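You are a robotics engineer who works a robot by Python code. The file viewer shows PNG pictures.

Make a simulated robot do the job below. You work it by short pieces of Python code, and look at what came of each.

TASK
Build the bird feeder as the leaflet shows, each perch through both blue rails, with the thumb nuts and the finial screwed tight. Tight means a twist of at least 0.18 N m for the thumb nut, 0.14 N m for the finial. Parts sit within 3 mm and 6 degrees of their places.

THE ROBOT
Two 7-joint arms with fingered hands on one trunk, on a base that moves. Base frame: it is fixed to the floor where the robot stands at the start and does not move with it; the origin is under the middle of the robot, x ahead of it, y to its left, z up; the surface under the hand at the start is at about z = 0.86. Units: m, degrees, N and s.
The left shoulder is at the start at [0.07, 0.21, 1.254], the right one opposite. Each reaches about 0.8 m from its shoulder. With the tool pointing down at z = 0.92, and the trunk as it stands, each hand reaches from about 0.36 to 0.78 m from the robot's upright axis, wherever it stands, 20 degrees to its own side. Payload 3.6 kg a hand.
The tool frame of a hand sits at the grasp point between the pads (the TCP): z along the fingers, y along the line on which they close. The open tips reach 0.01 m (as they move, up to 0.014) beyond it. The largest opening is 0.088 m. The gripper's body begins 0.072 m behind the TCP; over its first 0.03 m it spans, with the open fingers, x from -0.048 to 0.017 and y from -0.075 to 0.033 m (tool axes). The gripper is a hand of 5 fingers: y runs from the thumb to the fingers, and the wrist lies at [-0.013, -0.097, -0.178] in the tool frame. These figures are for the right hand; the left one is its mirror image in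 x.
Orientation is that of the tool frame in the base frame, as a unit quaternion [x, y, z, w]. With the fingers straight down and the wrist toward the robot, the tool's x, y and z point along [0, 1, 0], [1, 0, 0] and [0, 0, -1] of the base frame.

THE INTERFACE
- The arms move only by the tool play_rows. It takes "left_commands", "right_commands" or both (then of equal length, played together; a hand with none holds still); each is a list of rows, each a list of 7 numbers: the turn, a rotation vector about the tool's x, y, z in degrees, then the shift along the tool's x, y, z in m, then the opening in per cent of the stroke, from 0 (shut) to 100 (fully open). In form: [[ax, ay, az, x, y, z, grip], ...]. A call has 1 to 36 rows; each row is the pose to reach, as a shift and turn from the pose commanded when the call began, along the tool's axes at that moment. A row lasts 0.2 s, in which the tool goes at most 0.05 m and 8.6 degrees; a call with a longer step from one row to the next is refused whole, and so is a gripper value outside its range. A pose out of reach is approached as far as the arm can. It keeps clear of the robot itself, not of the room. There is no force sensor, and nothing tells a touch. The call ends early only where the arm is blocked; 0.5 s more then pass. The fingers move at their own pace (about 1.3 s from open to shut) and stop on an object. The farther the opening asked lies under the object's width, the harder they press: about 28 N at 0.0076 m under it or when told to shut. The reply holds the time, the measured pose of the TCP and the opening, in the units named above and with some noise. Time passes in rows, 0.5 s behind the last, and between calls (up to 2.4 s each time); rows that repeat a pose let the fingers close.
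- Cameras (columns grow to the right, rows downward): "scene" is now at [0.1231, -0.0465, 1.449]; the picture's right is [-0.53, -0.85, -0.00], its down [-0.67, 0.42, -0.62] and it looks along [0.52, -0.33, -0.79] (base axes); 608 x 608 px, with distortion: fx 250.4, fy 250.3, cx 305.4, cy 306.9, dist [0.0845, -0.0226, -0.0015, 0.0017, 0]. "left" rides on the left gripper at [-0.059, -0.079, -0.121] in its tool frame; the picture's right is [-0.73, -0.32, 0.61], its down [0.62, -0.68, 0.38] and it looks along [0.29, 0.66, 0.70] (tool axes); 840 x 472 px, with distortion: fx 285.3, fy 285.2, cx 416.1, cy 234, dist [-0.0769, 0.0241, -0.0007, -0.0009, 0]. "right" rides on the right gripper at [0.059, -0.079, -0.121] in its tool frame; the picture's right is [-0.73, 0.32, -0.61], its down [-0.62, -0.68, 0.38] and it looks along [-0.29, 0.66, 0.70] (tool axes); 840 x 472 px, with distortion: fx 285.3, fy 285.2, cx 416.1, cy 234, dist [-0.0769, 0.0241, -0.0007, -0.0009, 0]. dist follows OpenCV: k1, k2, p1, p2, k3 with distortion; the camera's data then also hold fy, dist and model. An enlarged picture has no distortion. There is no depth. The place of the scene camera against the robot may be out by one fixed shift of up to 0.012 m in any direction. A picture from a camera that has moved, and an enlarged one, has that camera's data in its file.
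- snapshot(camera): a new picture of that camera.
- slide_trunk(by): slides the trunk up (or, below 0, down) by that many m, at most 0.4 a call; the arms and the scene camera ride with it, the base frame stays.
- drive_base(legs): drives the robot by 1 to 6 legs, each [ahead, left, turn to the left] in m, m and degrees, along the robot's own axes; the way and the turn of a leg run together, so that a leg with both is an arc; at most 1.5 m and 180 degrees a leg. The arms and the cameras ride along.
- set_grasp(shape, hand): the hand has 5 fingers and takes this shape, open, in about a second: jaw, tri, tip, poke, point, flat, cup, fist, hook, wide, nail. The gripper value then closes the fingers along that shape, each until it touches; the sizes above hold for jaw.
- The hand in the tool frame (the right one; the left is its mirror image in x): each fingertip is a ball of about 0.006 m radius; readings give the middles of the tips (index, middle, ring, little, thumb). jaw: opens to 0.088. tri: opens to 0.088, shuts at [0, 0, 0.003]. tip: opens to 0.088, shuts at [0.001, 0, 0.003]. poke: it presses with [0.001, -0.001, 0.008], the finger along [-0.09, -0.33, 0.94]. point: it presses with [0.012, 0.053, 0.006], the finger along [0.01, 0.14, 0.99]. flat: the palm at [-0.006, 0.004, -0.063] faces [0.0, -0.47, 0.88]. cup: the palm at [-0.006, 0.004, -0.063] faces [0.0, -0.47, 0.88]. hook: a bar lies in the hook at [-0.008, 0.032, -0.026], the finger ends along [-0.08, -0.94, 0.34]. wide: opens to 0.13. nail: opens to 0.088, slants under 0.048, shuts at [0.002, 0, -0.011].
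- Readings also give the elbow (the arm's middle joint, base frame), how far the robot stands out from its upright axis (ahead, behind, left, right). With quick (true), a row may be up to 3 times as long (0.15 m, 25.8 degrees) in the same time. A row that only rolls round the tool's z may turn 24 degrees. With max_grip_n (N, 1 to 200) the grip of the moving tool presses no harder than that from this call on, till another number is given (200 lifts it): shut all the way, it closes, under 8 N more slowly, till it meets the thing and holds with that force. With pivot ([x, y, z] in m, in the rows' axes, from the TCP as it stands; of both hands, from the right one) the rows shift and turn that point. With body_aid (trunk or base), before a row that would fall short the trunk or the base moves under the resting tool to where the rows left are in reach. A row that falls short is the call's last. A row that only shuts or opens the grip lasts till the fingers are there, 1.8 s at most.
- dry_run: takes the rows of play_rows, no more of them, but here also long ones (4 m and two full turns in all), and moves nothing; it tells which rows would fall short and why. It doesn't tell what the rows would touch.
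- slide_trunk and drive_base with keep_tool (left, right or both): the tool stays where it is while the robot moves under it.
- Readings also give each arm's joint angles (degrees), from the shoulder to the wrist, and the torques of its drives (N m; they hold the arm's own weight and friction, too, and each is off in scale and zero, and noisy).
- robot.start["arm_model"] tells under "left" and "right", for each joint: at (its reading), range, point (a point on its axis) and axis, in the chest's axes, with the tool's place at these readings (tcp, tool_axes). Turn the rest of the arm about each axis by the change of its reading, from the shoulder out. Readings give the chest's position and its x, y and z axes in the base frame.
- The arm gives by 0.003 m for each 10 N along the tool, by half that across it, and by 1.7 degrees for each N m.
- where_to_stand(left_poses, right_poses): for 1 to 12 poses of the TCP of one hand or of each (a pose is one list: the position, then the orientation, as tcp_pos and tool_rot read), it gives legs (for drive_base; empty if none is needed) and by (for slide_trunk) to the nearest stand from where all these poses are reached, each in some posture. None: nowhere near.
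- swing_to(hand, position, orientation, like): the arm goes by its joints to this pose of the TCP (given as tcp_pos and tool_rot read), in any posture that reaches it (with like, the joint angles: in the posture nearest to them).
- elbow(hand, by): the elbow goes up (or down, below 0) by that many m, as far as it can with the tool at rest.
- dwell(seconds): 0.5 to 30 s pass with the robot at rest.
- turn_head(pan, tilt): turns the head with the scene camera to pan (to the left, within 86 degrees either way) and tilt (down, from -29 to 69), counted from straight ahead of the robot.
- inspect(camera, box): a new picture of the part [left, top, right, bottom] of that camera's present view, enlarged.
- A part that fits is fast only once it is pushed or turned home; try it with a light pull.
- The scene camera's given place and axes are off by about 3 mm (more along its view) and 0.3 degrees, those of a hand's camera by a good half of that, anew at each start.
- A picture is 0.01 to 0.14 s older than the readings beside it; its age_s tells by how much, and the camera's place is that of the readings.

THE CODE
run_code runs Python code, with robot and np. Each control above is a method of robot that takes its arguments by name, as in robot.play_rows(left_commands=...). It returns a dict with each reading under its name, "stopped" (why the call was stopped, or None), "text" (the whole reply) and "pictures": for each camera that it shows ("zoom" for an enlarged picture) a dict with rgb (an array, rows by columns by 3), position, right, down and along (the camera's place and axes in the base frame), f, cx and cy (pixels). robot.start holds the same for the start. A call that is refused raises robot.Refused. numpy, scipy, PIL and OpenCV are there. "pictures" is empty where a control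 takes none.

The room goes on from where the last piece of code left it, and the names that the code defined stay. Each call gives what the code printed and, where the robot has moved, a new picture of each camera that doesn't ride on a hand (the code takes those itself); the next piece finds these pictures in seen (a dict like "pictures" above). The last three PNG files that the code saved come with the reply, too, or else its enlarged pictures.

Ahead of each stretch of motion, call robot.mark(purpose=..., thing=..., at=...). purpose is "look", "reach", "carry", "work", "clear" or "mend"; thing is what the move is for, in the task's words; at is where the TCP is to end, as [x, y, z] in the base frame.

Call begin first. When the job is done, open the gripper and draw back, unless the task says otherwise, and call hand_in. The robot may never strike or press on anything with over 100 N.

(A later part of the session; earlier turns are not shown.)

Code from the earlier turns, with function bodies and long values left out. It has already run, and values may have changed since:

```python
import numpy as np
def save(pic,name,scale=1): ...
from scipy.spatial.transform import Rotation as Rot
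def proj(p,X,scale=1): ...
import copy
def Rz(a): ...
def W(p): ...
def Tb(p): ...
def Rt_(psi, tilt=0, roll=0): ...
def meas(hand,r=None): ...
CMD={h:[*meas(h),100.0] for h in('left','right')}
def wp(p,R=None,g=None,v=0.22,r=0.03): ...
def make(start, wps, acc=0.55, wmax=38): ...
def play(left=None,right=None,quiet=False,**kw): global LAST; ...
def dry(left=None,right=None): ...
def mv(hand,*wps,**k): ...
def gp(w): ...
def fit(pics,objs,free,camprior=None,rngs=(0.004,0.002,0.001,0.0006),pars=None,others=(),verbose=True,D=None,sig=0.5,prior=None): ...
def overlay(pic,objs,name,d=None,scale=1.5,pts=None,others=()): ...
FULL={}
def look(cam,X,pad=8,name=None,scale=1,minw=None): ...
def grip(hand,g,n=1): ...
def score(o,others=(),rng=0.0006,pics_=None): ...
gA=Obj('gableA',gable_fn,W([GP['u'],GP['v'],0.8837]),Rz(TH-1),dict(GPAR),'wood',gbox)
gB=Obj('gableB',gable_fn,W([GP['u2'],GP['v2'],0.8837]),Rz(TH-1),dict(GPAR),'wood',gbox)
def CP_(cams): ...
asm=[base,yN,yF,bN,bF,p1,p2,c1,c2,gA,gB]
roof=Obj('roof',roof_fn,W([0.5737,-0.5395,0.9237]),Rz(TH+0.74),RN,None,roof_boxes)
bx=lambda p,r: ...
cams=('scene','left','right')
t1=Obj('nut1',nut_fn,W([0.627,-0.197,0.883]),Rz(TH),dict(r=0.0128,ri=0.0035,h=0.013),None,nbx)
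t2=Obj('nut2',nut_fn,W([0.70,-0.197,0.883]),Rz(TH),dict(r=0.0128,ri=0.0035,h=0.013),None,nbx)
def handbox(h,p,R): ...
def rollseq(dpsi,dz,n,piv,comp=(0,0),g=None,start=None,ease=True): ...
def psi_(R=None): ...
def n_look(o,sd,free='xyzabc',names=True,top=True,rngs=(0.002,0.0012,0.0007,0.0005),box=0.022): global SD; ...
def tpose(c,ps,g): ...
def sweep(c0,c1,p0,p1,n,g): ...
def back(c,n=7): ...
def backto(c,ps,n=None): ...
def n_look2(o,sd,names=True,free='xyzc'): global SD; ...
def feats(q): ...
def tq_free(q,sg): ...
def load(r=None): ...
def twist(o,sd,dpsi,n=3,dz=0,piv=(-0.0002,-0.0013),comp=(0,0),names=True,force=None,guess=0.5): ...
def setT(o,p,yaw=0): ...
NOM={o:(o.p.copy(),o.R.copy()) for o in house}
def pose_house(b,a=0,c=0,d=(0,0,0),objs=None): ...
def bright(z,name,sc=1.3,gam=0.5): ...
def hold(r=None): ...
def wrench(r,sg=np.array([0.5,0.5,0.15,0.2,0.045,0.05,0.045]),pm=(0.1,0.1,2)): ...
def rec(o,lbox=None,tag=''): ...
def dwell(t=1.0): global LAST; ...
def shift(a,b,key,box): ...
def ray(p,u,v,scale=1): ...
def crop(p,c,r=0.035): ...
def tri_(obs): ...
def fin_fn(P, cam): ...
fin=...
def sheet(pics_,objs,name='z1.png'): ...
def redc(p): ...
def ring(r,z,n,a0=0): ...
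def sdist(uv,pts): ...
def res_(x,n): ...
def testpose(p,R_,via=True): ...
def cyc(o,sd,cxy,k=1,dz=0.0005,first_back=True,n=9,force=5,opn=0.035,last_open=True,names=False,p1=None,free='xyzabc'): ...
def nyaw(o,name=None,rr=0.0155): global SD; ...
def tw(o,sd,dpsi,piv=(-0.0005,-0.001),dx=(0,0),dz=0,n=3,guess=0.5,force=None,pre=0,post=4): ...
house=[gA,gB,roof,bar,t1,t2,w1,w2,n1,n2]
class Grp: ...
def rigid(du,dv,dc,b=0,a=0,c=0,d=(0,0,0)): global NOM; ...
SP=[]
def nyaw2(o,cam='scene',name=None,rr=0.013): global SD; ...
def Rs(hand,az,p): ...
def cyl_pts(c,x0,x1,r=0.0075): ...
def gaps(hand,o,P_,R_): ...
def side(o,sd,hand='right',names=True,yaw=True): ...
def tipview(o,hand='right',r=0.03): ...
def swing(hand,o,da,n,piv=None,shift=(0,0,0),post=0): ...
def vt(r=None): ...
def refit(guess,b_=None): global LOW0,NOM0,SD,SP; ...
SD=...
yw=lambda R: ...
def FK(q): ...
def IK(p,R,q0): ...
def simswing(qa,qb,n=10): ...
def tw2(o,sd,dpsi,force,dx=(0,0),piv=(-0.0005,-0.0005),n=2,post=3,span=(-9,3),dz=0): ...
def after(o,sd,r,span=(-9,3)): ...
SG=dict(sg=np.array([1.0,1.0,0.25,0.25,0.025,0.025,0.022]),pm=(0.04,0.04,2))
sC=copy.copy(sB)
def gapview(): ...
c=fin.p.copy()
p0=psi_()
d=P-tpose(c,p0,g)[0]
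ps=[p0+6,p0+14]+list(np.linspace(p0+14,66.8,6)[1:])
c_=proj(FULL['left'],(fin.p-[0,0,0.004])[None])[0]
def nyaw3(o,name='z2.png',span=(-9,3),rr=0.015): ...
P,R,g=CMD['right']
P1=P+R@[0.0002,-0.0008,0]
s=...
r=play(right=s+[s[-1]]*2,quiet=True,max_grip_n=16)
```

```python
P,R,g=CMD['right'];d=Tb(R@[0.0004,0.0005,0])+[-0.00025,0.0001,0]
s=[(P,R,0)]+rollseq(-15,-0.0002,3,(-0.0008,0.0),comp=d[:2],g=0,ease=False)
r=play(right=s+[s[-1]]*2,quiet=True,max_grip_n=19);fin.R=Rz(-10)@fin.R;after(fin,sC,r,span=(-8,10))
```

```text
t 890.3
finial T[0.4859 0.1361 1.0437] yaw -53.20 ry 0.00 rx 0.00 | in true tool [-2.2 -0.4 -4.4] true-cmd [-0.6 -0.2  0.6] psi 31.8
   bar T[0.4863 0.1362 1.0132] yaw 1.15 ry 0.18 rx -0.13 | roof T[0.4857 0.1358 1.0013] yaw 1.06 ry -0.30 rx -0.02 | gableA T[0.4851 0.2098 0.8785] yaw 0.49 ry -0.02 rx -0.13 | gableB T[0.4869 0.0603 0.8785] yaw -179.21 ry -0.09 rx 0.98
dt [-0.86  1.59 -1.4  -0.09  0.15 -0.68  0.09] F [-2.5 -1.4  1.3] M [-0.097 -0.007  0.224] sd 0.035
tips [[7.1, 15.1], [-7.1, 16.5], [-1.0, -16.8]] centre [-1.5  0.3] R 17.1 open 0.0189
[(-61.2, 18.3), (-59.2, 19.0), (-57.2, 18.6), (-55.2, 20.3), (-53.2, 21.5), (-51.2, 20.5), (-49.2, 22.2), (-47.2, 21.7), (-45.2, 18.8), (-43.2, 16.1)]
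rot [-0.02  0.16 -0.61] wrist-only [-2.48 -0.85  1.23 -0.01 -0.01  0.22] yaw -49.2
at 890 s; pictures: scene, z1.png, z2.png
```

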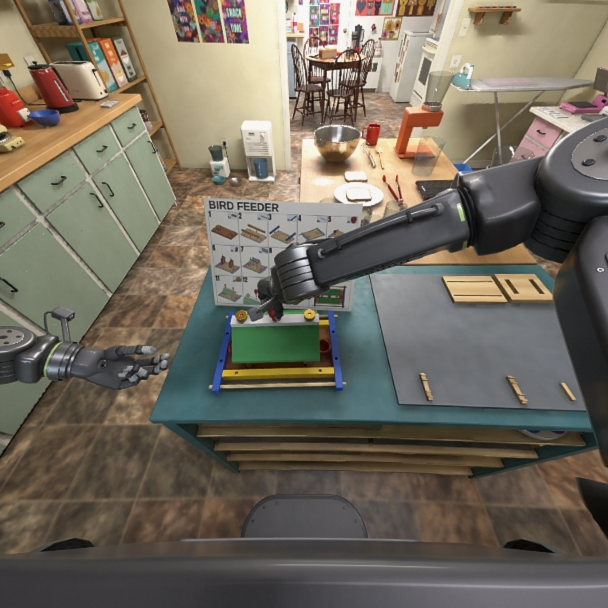

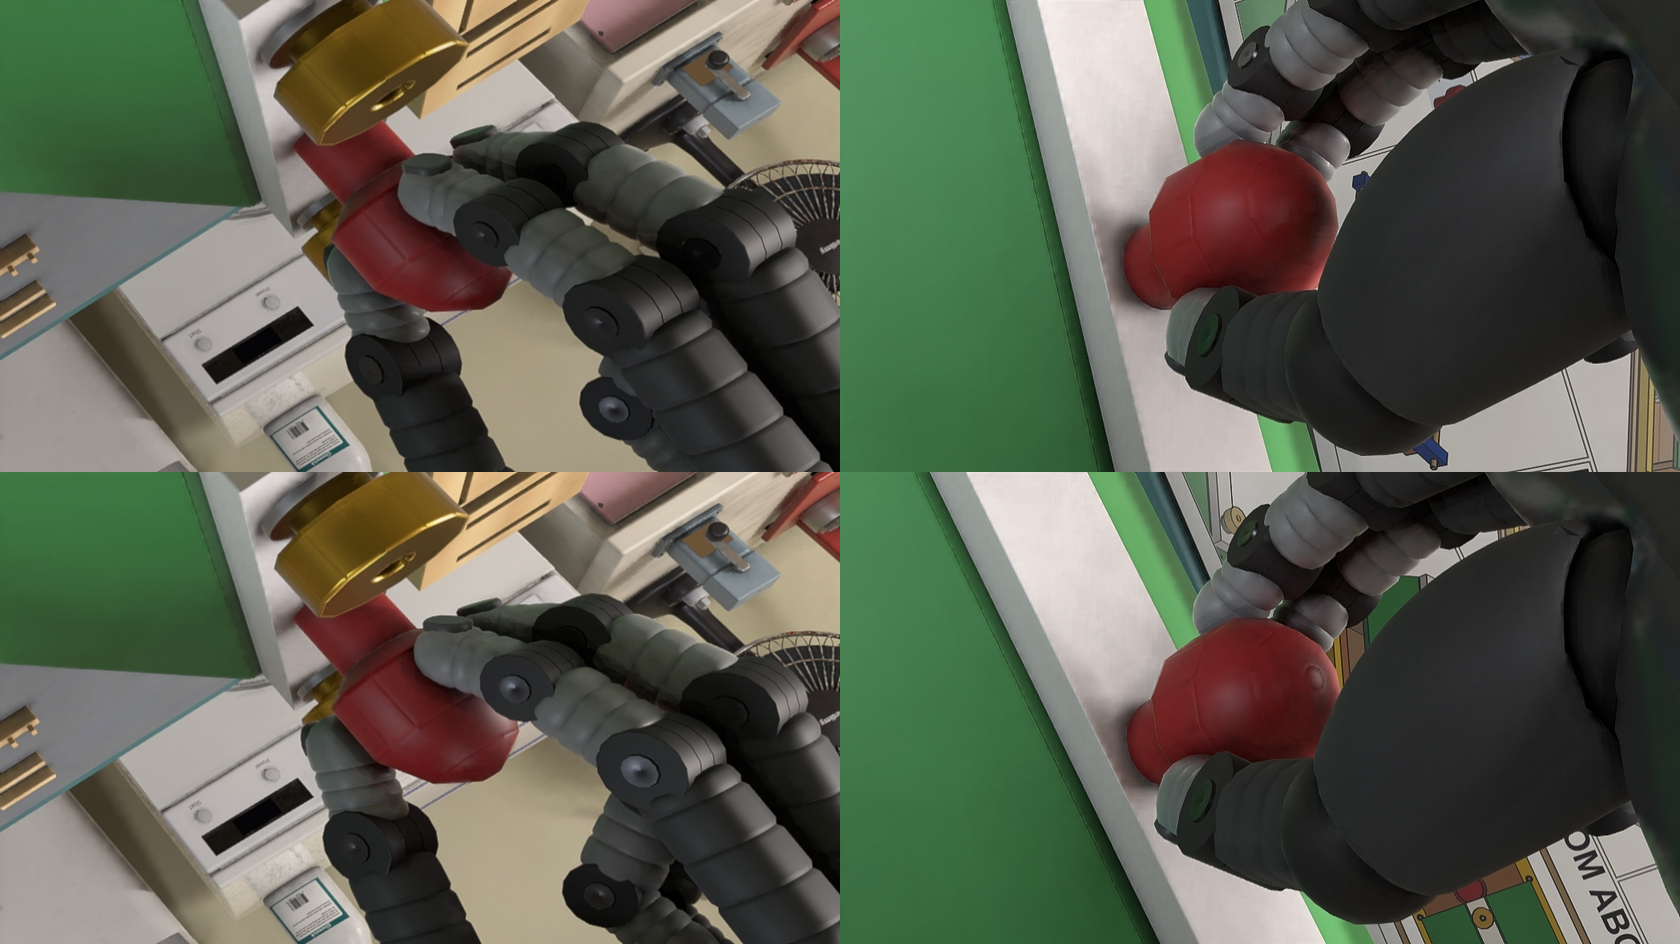

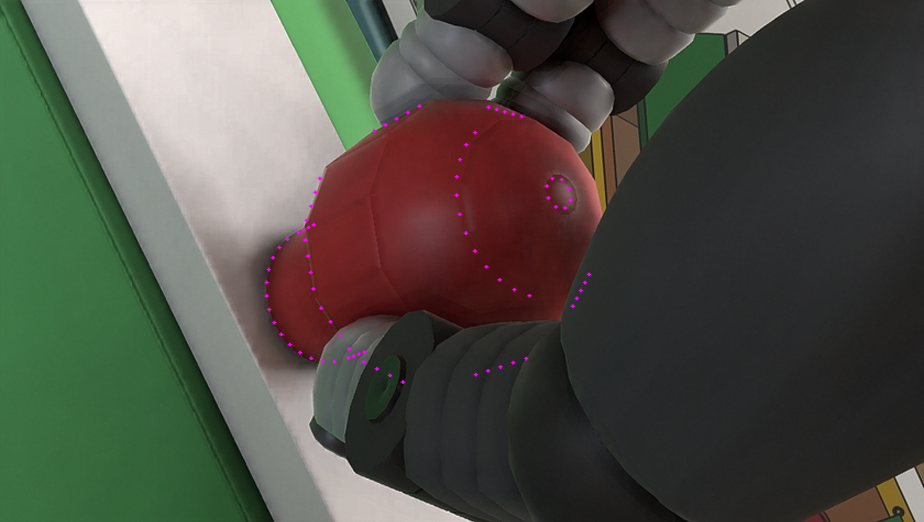

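```python
r1=dwell(0.5);print(np.round(wrench(r1,**SG)[0],2),r1['right_joint torques'],r1['right_opening'])
robot.mark(purpose='clear',thing='finial',at=[float(x) for x in CMD['right'][0]])
r2=play(right=grip('right',gp(0.04)),quiet=True);print(np.round(wrench(r2,**SG)[0],2),r2['right_joint torques'],r2['right_opening'])
for r_ in(r,r1,r2):
    p,R=meas('right',r_);print(np.degrees(Rot.from_matrix(CMD['right'][1].T@R).as_rotvec()).round(2))
n_look(fin,sC,free='xyz',box=0.03,names=False);nyaw(fin,'z2.png',rr=0.02)
```

```text
[-2.4  -1.15  1.32  0.    0.    0.16] [18.03, 3.06, 2.63, -1.63, -0.04, -0.57, 0.06] 0.0193
[ 0.09 -0.37 -0.39 -0.   -0.    0.01] [18.62, 1.21, 4.12, -1.2, -0.21, 0.07, 0.03] 0.0398
[-0.02  0.16 -0.61]
[-0.02  0.16 -0.61]
[ 0.16  0.02 -0.19]
finial T[0.4859 0.136  1.0436] yaw -49.20 ry 0.00 rx 0.00 | in true tool [-1.   0.1 -4.9] true-cmd [-0.4 -1.4  0.1] psi 31.8
   bar T[0.4863 0.136  1.0132] yaw 1.18 ry 0.08 rx -0.02 | roof T[0.4858 0.1359 1.0014] yaw 1.05 ry -0.31 rx -0.11 | gableA T[0.4852 0.2098 0.8785] yaw 0.49 ry -0.18 rx -0.04 | gableB T[0.4868 0.0603 0.8785] yaw -179.21 ry -0.05 rx 0.89
yaw [(np.float64(-51.2), np.float64(33.6)), (np.float64(-51.2), np.float64(33.5)), (np.float64(-51.2), np.float64(32.5)), (np.float64(-53.1), np.float64(30.2)), (np.float64(-31.1), np.float64(28.5))]
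at 892 s; pictures: scene, z2.png
```

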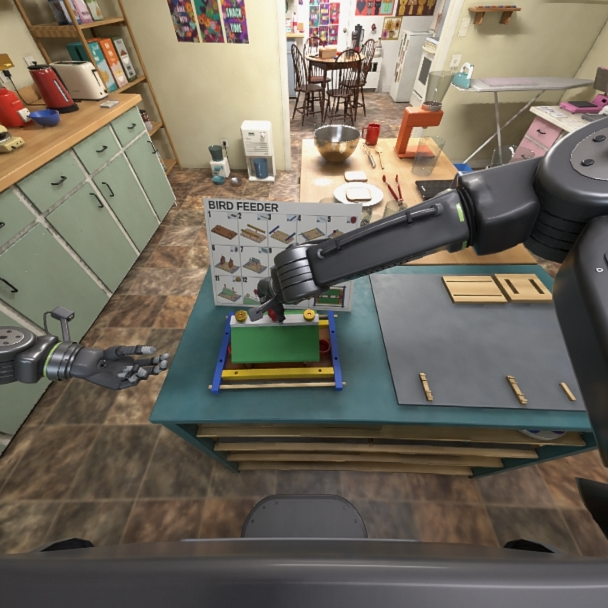

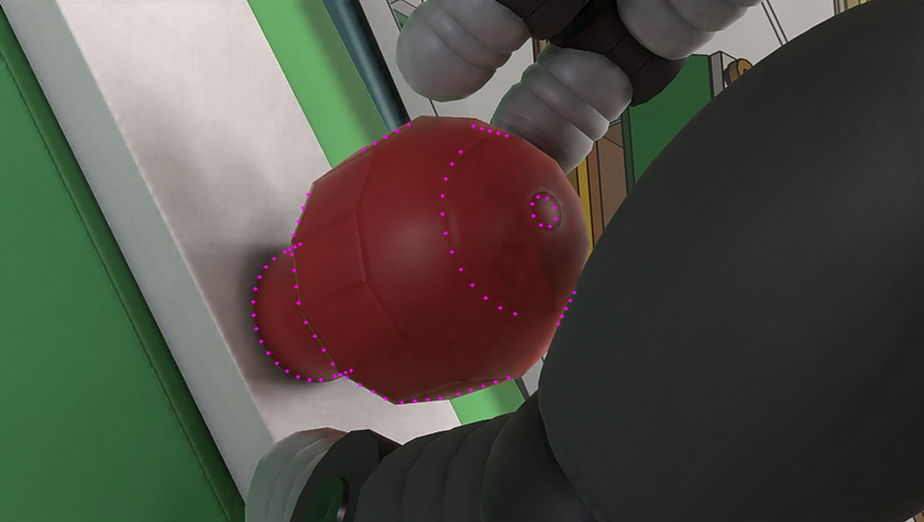

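```python
fin.R=Rz(-51.2-yw(fin.R))@fin.R
Rg=Rt_(18.8);pg=fin.p-Rg@np.array([0.0,0.0,-0.004])-W([0.0,-0.0015,0.0002]);P,R,g=CMD['right']
robot.mark(purpose='reach',thing='finial',at=[float(x) for x in pg])
s=[((P+pg)/2,Rt_(25.3),gp(0.038)),(pg,Rg,gp(0.037))];r=play(right=s+[s[-1]],quiet=True)
n_look(fin,sC,free='xyz',box=0.03,names=False);rec(fin);print(np.round(wrench(r,**SG)[0],2))
```

```text
finial T[0.4858 0.1361 1.044 ] yaw -51.20 ry 0.00 rx 0.00 | in true tool [-0.3  0.4 -4.2] true-cmd [-0.6 -1.3  0.3] psi 18.8
   bar T[0.4862 0.1363 1.0133] yaw 1.16 ry 0.17 rx -0.05 | roof T[0.4856 0.1359 1.0014] yaw 1.03 ry -0.38 rx -0.16 | gableA T[0.4853 0.2099 0.8785] yaw 0.49 ry -0.29 rx -0.08 | gableB T[0.4869 0.0605 0.8785] yaw -179.21 ry -0.12 rx 0.95
dt [ 0.36 -0.52  0.04 -0.17  0.06 -0.03  0.03] F [ 0.2  0.  -0.2] M [ 0.059 -0.031  0.061] sd 0.035
tips [[7.0, 23.9], [-7.3, 24.6], [0.0, -24.9]] centre [-1.3  0.2] R 25.1 open 0.0371
[-0.04 -0.28 -0.16  0.01  0.    0.04]
at 893 s; pictures: scene, z1.png
```

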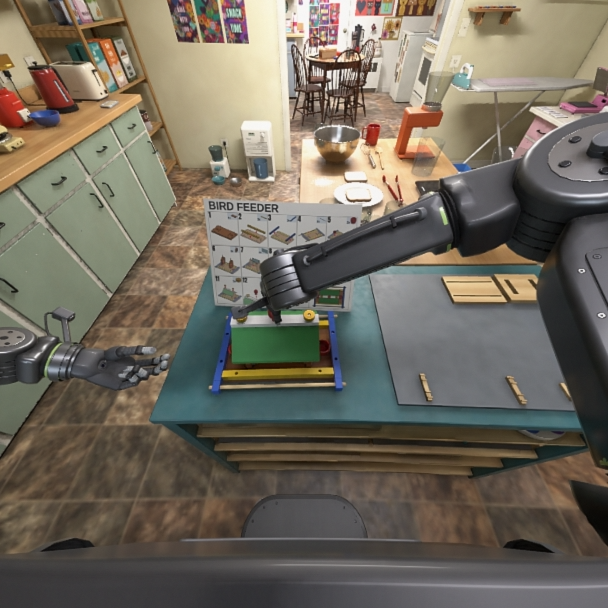

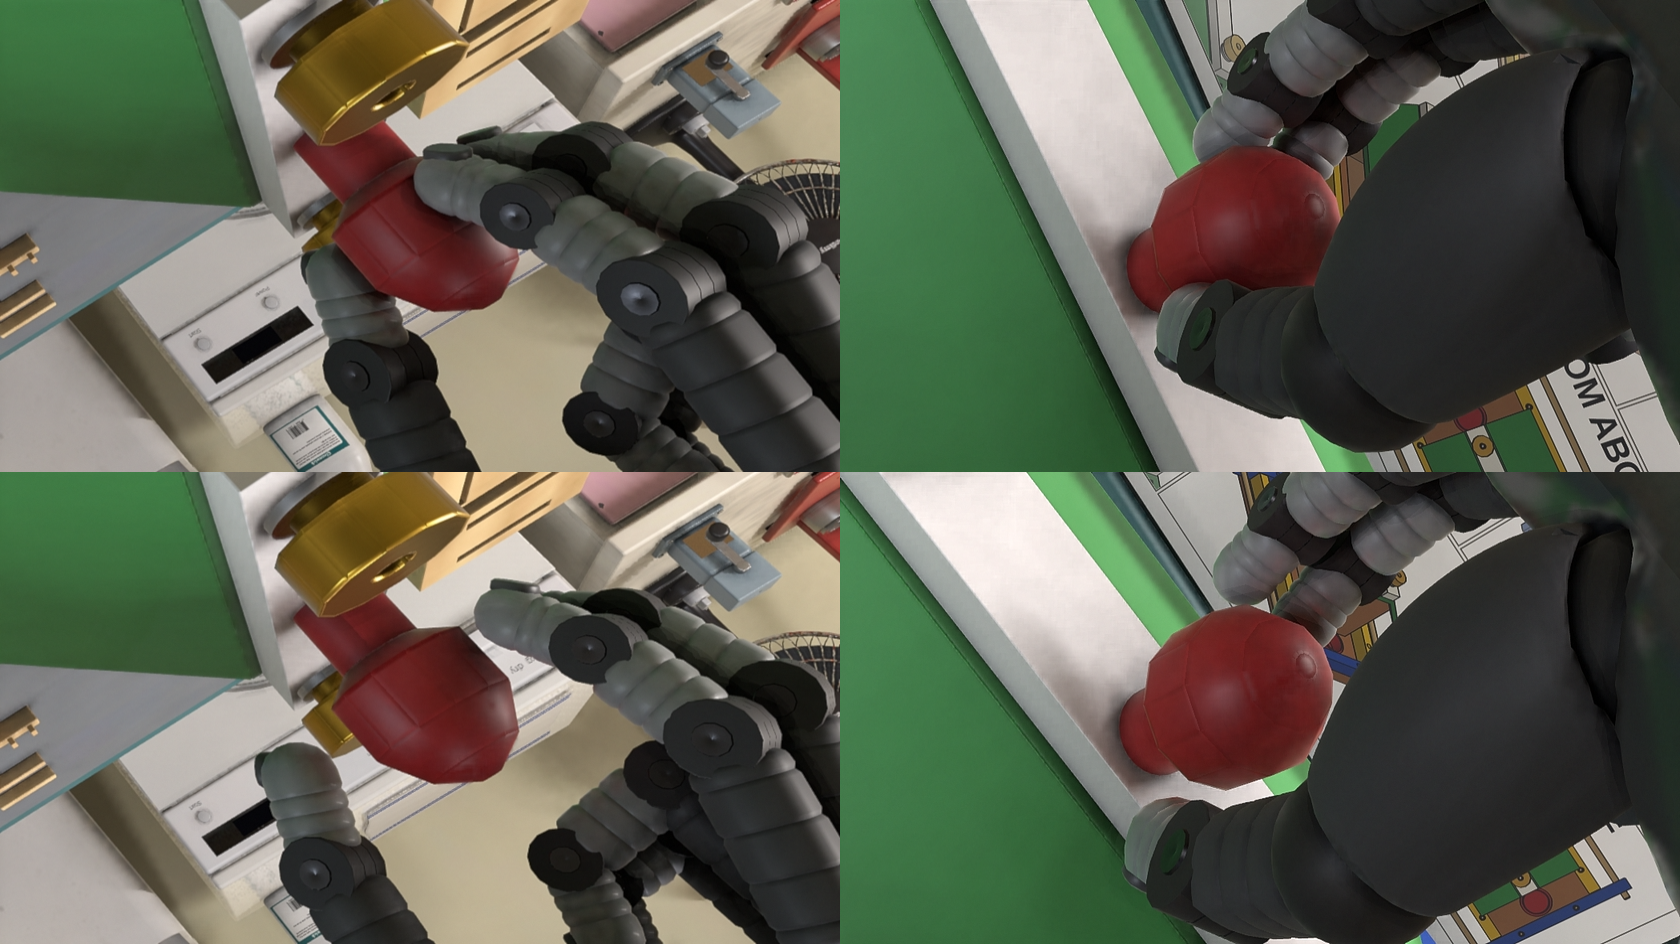

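```python
robot.mark(purpose='work',thing='finial',at=[float(x) for x in CMD['right'][0]])
P,R,g=CMD['right'];P1=P+R@[-0.0003,0,0]
s=[(P1,R,g),(P1,R,0),(P1,R,0),(P1,R,0)]+rollseq(-16,-0.0005,3,(-0.0006,0.0),comp=(-0.0002,0.0),g=0,start=(P1,R,0),ease=False)
r=play(right=s+[s[-1]]*2,quiet=True,max_grip_n=18);after(fin,sC,r,span=(-14,4))
```

```text
t 896.1
finial T[0.4858 0.1362 1.0439] yaw -51.20 ry 0.00 rx 0.00 | in true tool [-0.2 -0.4 -5.2] true-cmd [ 0.3 -0.9 -0.2] psi 2.8
   bar T[0.4864 0.1362 1.013 ] yaw 1.14 ry 0.11 rx -0.12 | roof T[0.4856 0.1359 1.0015] yaw 1.09 ry -0.32 rx -0.06 | gableA T[0.4854 0.2099 0.8785] yaw 0.49 ry -0.33 rx -0.05 | gableB T[0.4869 0.0605 0.8785] yaw -179.21 ry -0.07 rx 0.92
dt [ 0.64  0.63 -0.67 -0.38  0.13 -0.4   0.06] F [-1.7  0.3 -0. ] M [0.05  0.006 0.132] sd 0.036
tips [[7.7, 15.6], [-6.9, 16.8], [-3.3, -15.4]] centre [-0.8  1.2] R 16.8 open 0.0193
[(-65.2, 19.0), (-63.2, 17.0), (-61.2, 21.0), (-59.2, 20.4), (-57.2, 17.1), (-55.2, 22.4), (-53.2, 18.9), (-51.2, 21.6), (-49.2, 24.3), (-47.2, 21.3)]
rot [ 0.25  0.05 -0.11] wrist-only [-1.63  0.2   0.23  0.01 -0.    0.14] yaw -49.2
at 896 s; pictures: scene, z1.png, z2.png
```

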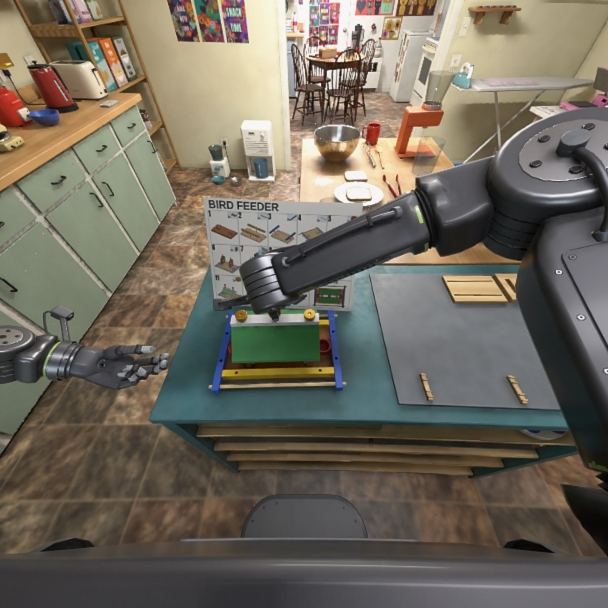

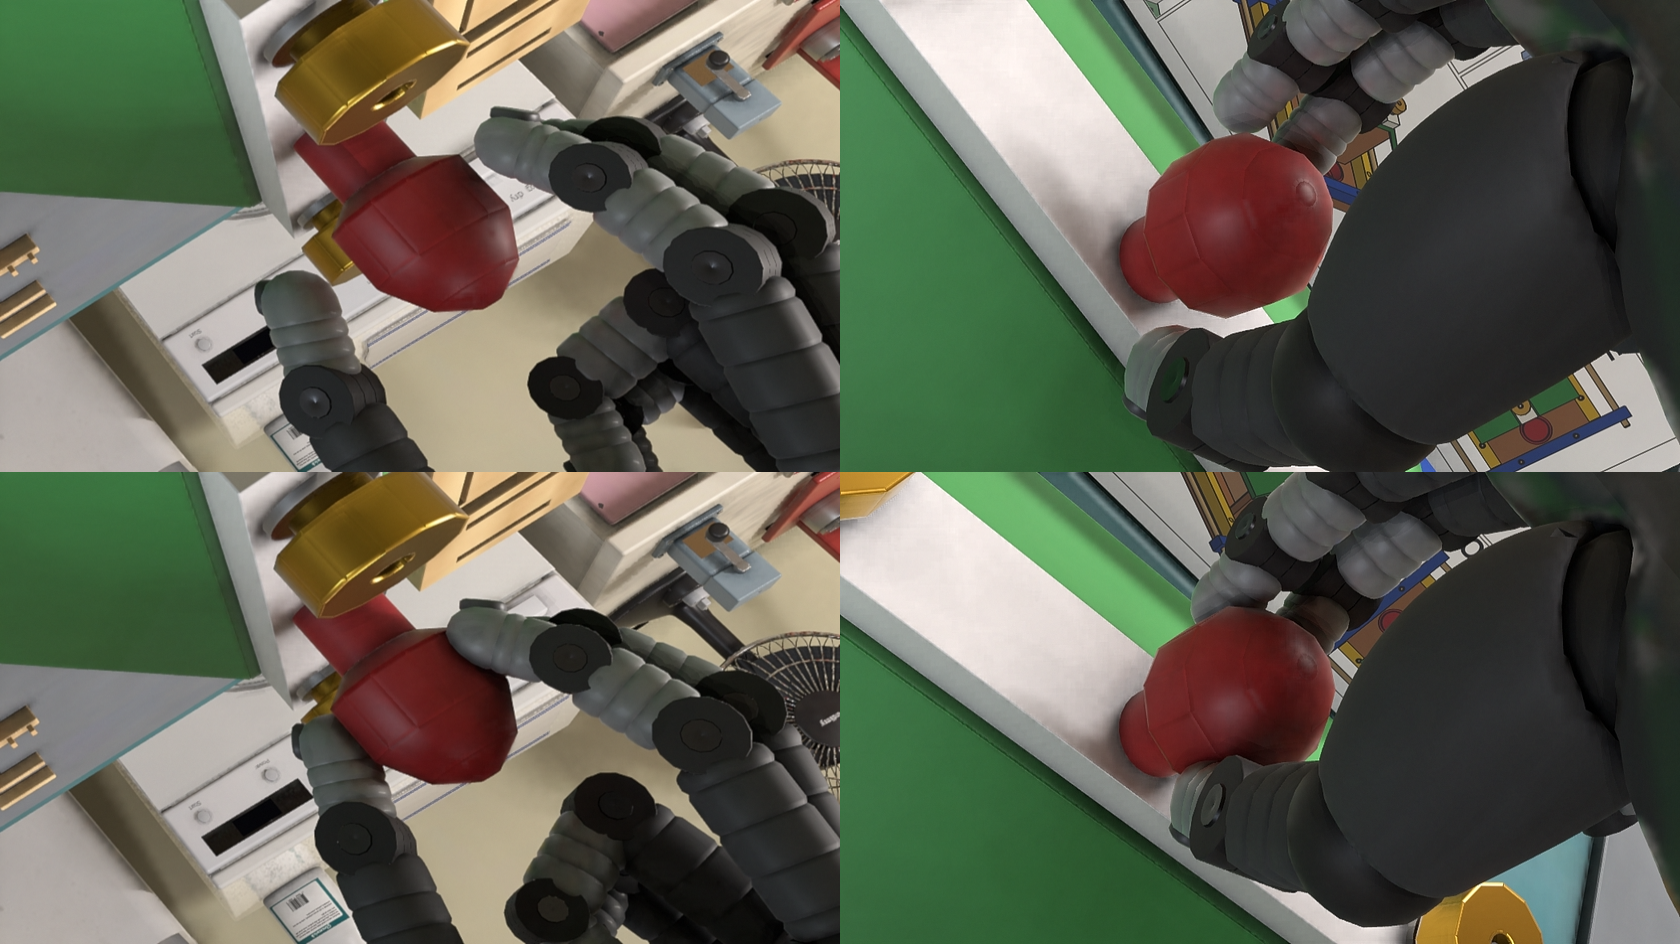

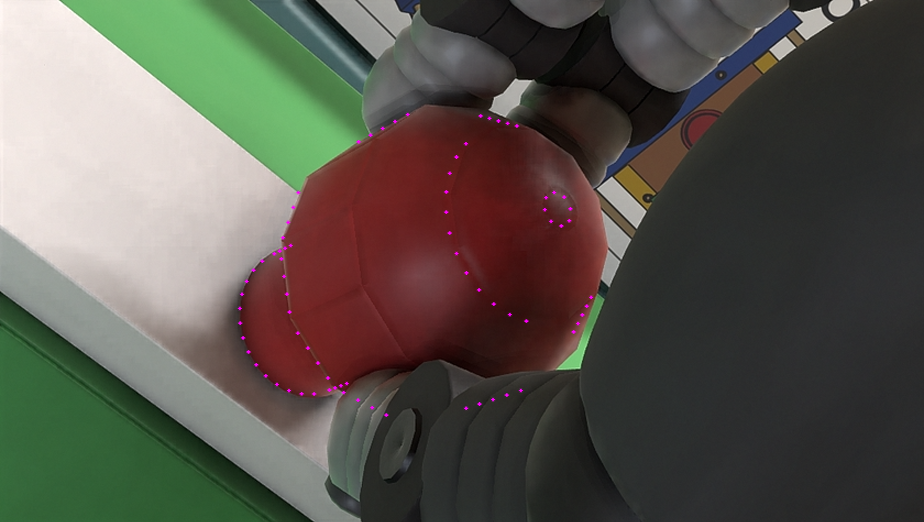

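```python
P,R,g=CMD['right'];P1=P-[0,0,0.0004];s=[(P1,R,0)]*2+rollseq(-9,0,2,(-0.0008,0.0003),g=0,start=(P1,R,0),ease=False)
r=play(right=s+[s[-1]]*2,quiet=True,max_grip_n=21);fin.R=Rz(-51.2-yw(fin.R))@fin.R;after(fin,sC,r,span=(-14,4))
```

```text
t 897.4
finial T[0.4859 0.1362 1.0438] yaw -51.20 ry 0.00 rx 0.00 | in true tool [ 1.  -0.3 -5. ] true-cmd [-0.  -2.2  0.2] psi -6.2
   bar T[0.4864 0.1355 1.0129] yaw 1.18 ry 0.15 rx 0.09 | roof T[0.4856 0.136  1.0015] yaw 0.99 ry -0.42 rx -0.07 | gableA T[0.4854 0.21   0.8785] yaw 0.49 ry -0.27 rx -0.11 | gableB T[0.4869 0.0606 0.8785] yaw -179.21 ry -0.06 rx 0.86
dt [ 0.92 -0.07  0.04 -0.51  0.06 -0.13  0.34] F [ 0.7  0.4 -0.3] M [-0.005 -0.001  0.391] sd 0.036
tips [[8.2, 16.1], [-9.2, 15.4], [-3.3, -15.4]] centre [0.1 1.2] R 17.0 open 0.0178
[(-65.2, 19.7), (-63.2, 16.8), (-61.2, 15.8), (-59.2, 18.8), (-57.2, 20.1), (-55.2, 21.6), (-53.2, 27.4), (-51.2, 22.8), (-49.2, 21.1), (-47.2, 18.6)]
rot [ 0.41 -0.01 -0.62] wrist-only [ 0.69  0.43 -0.15 -0.    0.    0.39] yaw -53.2
at 897 s; pictures: scene, z1.png, z2.png
```

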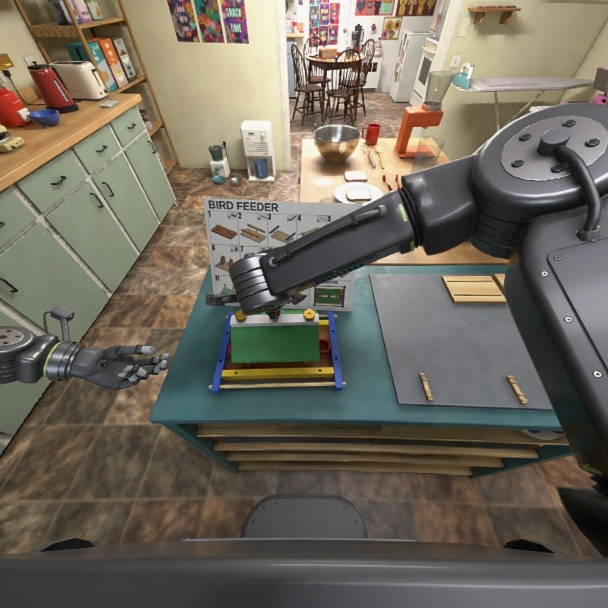

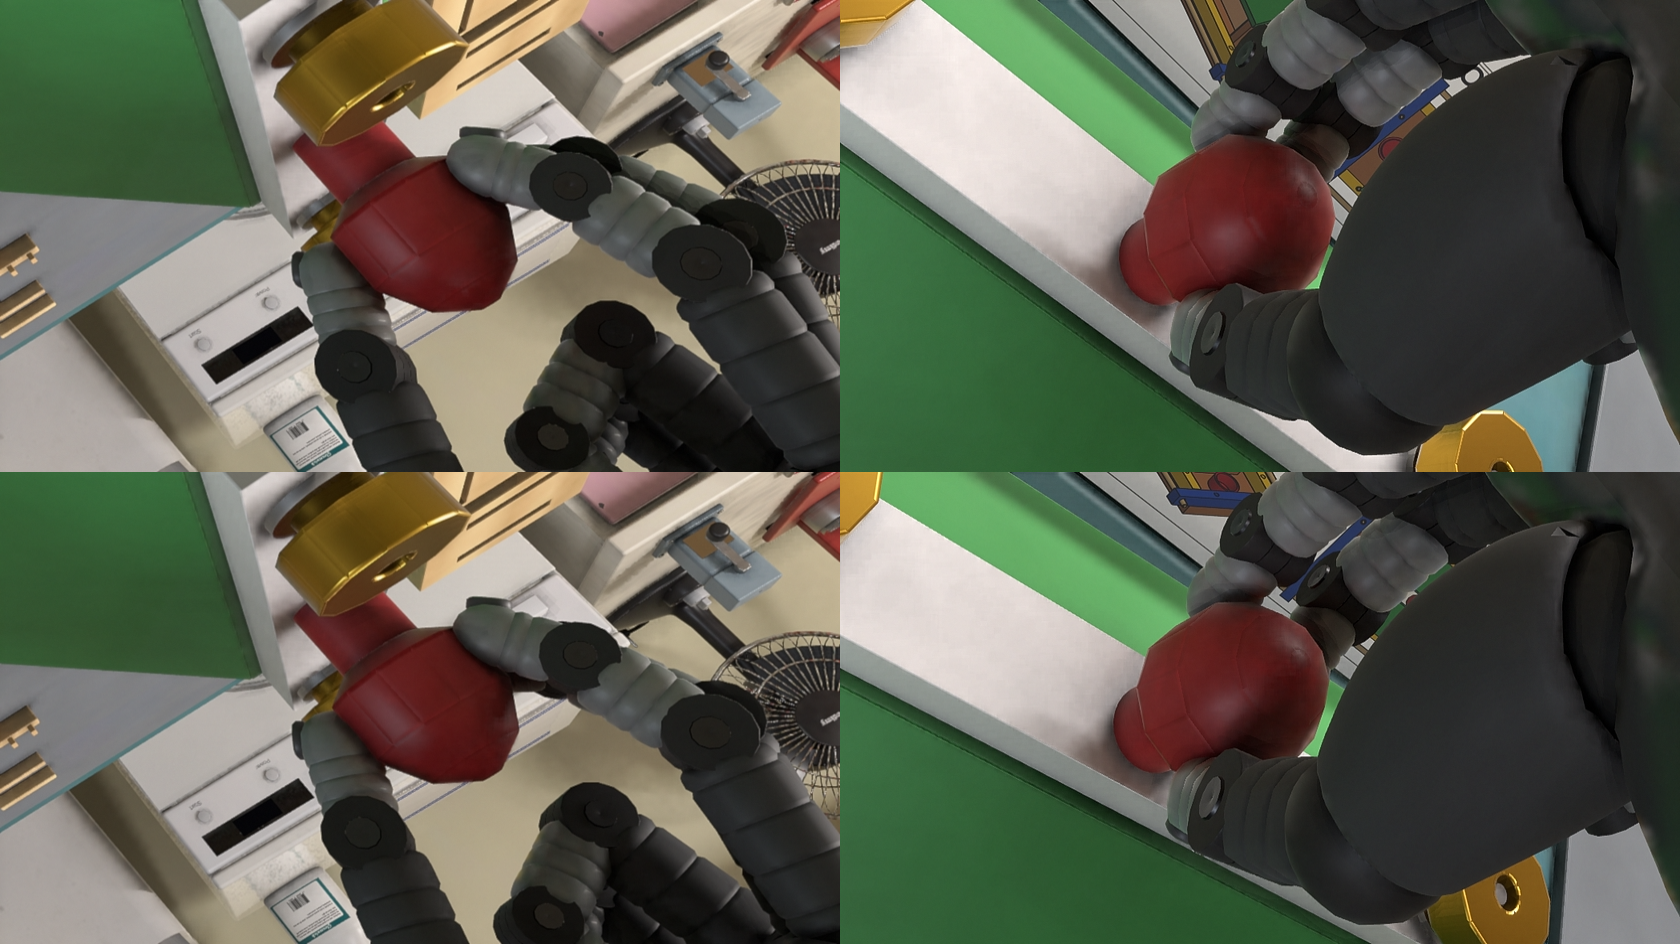

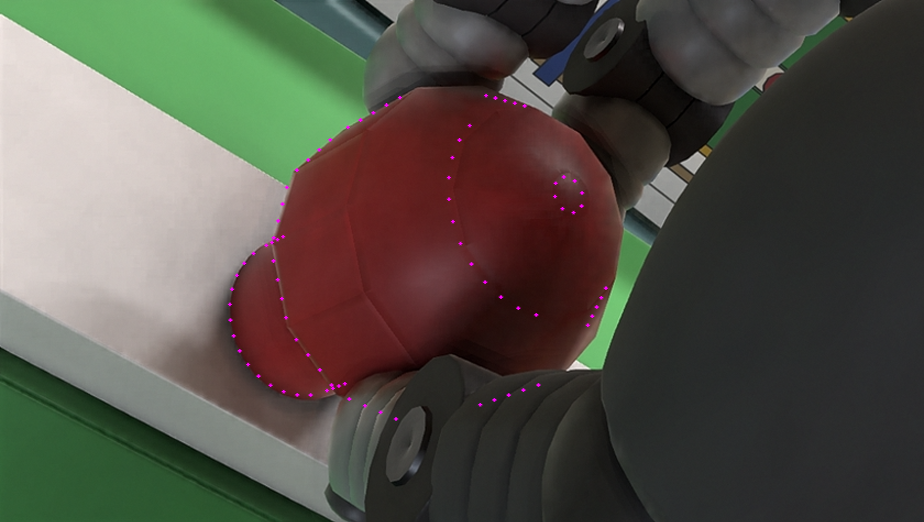

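```python
P,R,g=CMD['right'];gO=gp(0.045)
sr=make((P,R,gO),[wp(P+[0,0,0.05],R,gO,v=0.12,r=0.015),wp(W([0.42,-0.14,1.10]),Rt_(10),100)])
PL,RL,gL=CMD['left'];print(Tb(PL),Tb(RL[:,2]),Tb(FULL['left']['position']),Tb(FULL['left']['along']))
for tgt in([0.27,0.33,0.99],[0.29,0.34,0.985]):
    sl=mv('left',wp(W(tgt),RL,100,v=0.1));n=max(len(sl),len(sr));print(len(sl),len(sr));dry(left=sl+[sl[-1]]*(n-len(sl)),right=sr+[sr[-1]]*(n-len(sr)))
    print(handbox('left',sl[-1][0],RL).round(3).min(0),handbox('left',sl[-1][0],RL).round(3).max(0))
```

```text
[0.39 0.35 1.03] [ 0.0858 -0.9811  0.1736] [0.4359 0.4894 1.0833] [-0.218  -0.8274 -0.5177]
8 11
every row is in reach
left fingertips at the last pose, as now bent (base frame): [[0.368, 0.218, 0.971], [0.353, 0.221, 0.971], [0.353, 0.277, 0.987], [0.345, 0.284, 0.987], [0.362, 0.227, 1.009]]
right fingertips at the last pose, as now bent (base frame): [[0.369, -0.262, 1.097], [0.365, -0.28, 1.097], [0.346, -0.289, 1.155], [0.342, -0.299, 1.159], [0.336, -0.269, 1.098]]
[0.212 0.309 0.927] [0.317 0.52  1.055]
7 11
every row is in reach
left fingertips at the last pose, as now bent (base frame): [[0.39, 0.221, 0.966], [0.375, 0.224, 0.966], [0.375, 0.28, 0.982], [0.367, 0.287, 0.982], [0.384, 0.23, 1.004]]
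right fingertips at the last pose, as now bent (base frame): [[0.369, -0.262, 1.097], [0.365, -0.28, 1.097], [0.346, -0.289, 1.155], [0.342, -0.299, 1.159], [0.336, -0.269, 1.098]]
[0.232 0.319 0.922] [0.337 0.53  1.05 ]
at 897 s; pictures: scene
```

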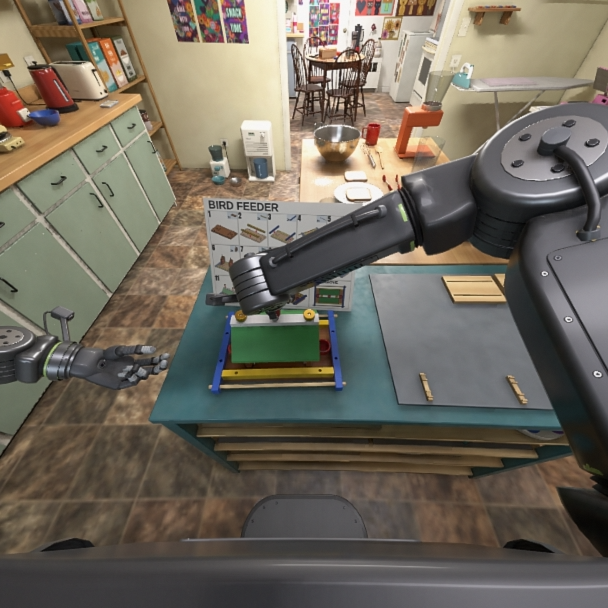

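```python
sl=mv('left',wp(W([0.255,0.335,0.985]),RL,100,v=0.09));n=max(len(sl),len(sr));r=dry(left=sl+[sl[-1]]*(n-len(sl)),right=sr+[sr[-1]]*(n-len(sr)));assert 'every row' in r['text']
robot.mark(purpose='clear',thing='finial',at=[float(x) for x in sr[-1][0]])
r=play(right=grip('right',gO),quiet=True);print(np.round(wrench(r,**SG)[0],2))
play(left=sl,right=sr)
G=refit((0.0024,0.022,0.8))
for j,(z,c) in enumerate(SP): save(z,f'z{j+1}.png',1.5)
```

```text
every row is in reach
left fingertips at the last pose, as now bent (base frame): [[0.355, 0.227, 0.966], [0.341, 0.231, 0.966], [0.34, 0.286, 0.982], [0.332, 0.293, 0.982], [0.35, 0.237, 1.004]]
right fingertips at the last pose, as now bent (base frame): [[0.369, -0.262, 1.097], [0.365, -0.28, 1.097], [0.346, -0.289, 1.155], [0.342, -0.299, 1.159], [0.336, -0.269, 1.098]]
[ 0.16 -0.03 -0.07 -0.    0.    0.03]
t 902.3 stopped: None
  left T [0.2556 0.3365 0.9838] err mm [ 0.6  1.5 -1.2] deg [-0.45  0.36  0.35] open 0.0865 q [62.8, 103.0, -114.1, 120.0, 156.9, -49.4, 51.5] tq [1.06, 5.06, 3.97, 2.09, 0.5, -0.36, 0.02]
  right T [ 0.4196 -0.1405  1.0992] err mm [-0.4 -0.5 -0.8] deg [ 0.1  -0.06  0.16] open 0.088 q [126.5, 72.8, -123.9, 141.9, 63.7, -63.7, 65.2] tq [10.03, -5.7, 3.46, -0.45, -0.24, 0.17, 0.06]
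shift 0.0025 0.0221 0.85 resid mm [-0.6  0.1  0.3  0.1  0.3  0.7  0.3 -0.2  0.2 -0.5  0.1 -0.4 -0.2 -0.4 -0.4  0.7]
at 902 s; pictures: scene, z1.png, z2.png, z3.png
```

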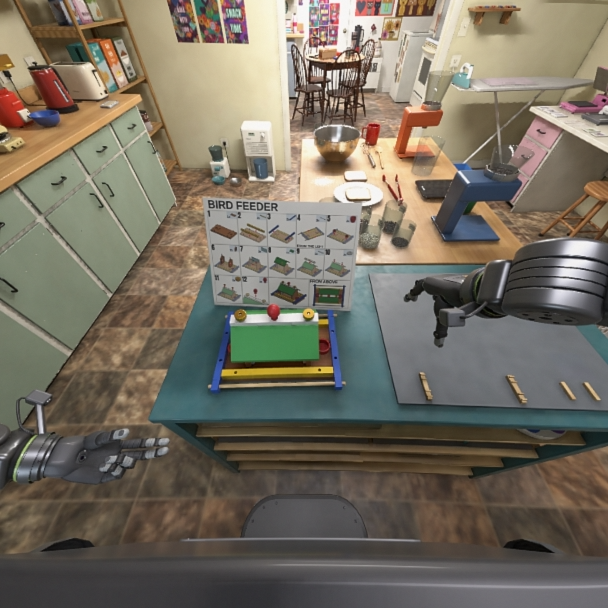

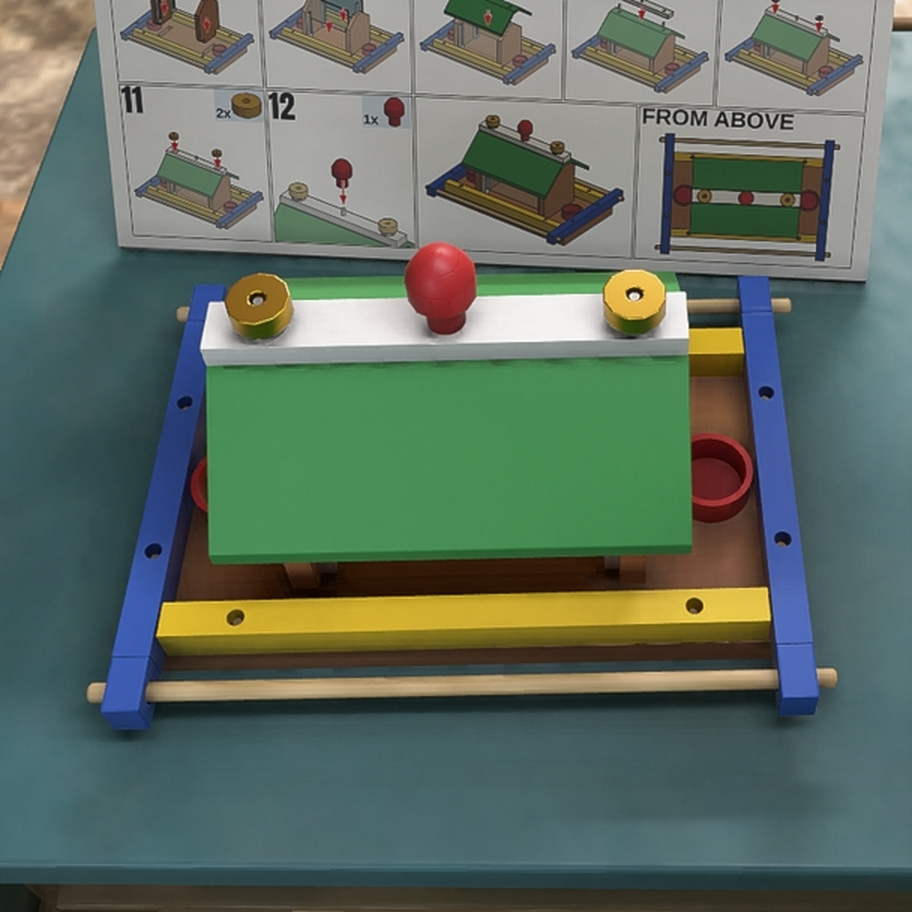

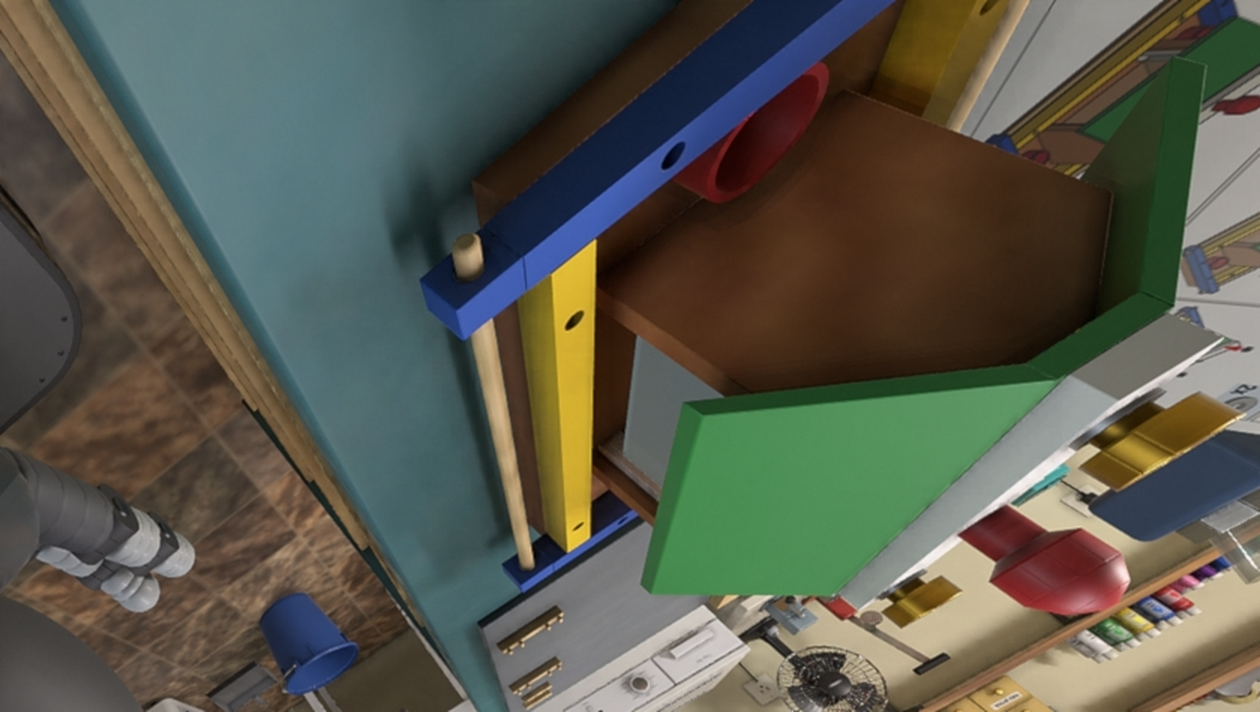

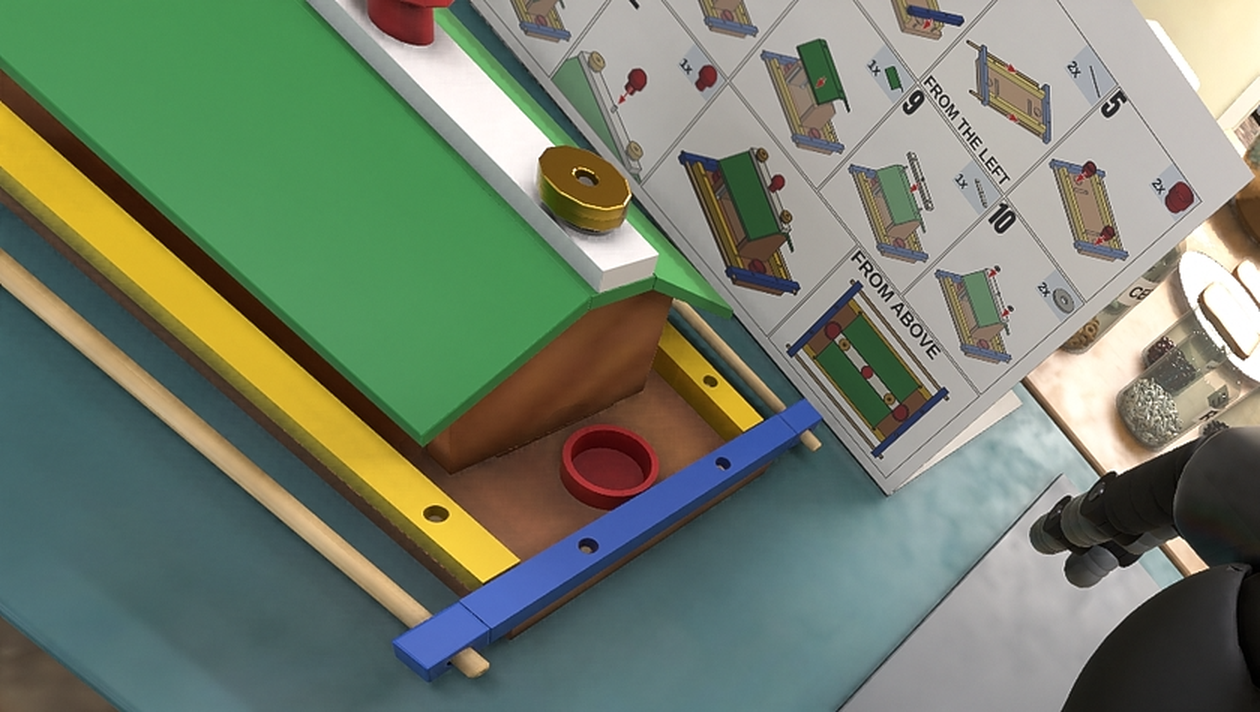

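```python
pn=[o for o in house if o.name.startswith('pane')]
for o in pn: print(o,o.par)
print(gA.par)
SD=fit(SP,asm+[t1,t2],{},CP_(cams),D=SD,rngs=(0.003,0.0015,0.0008),verbose=False)
z=look('left',np.array([W([0.44,v,z_]) for v in(0.05,0.22) for z_ in(0.872,0.95)]),pad=6)
im=z['rgb'].astype(float);z2=dict(z);z2['rgb']=(255*(im/255)**0.7).astype(np.uint8)
overlay(z2,pn+[gA,gB],'z1.png',SD['left'],scale=1.5,others=[roof]);save(z2,'z2.png',1.5)
z=look('scene',np.array([W([0.44,v,z_]) for v in(0.05,0.22) for z_ in(0.872,0.92)]),pad=3);im=z['rgb'].astype(float);z['rgb']=(255*(im/255)**0.6).astype(np.uint8);save(z,'z3.png',1.6)
```

```text
pane1 T[0.5216 0.134  0.9637] yaw 0.31 ry 0.06 rx -0.29 {'t': 0.0014, 'l': 0.068, 'h': np.float64(0.07335558861759793), 'vis': 1}
pane2 T[0.4493 0.1349 0.9637] yaw 0.16 ry 0.02 rx -0.82 {'t': 0.0014, 'l': 0.068, 'h': np.float64(0.0734), 'vis': 1}
{'w': 0.0499, 't': 0.0059, 'hs': 0.085, 'ht': 0.115, 'wt': 0.0128, 'L': 0.034, 'td': 0.014, 'ten': 0}
at 902 s; pictures: z1.png, z2.png, z3.png
```

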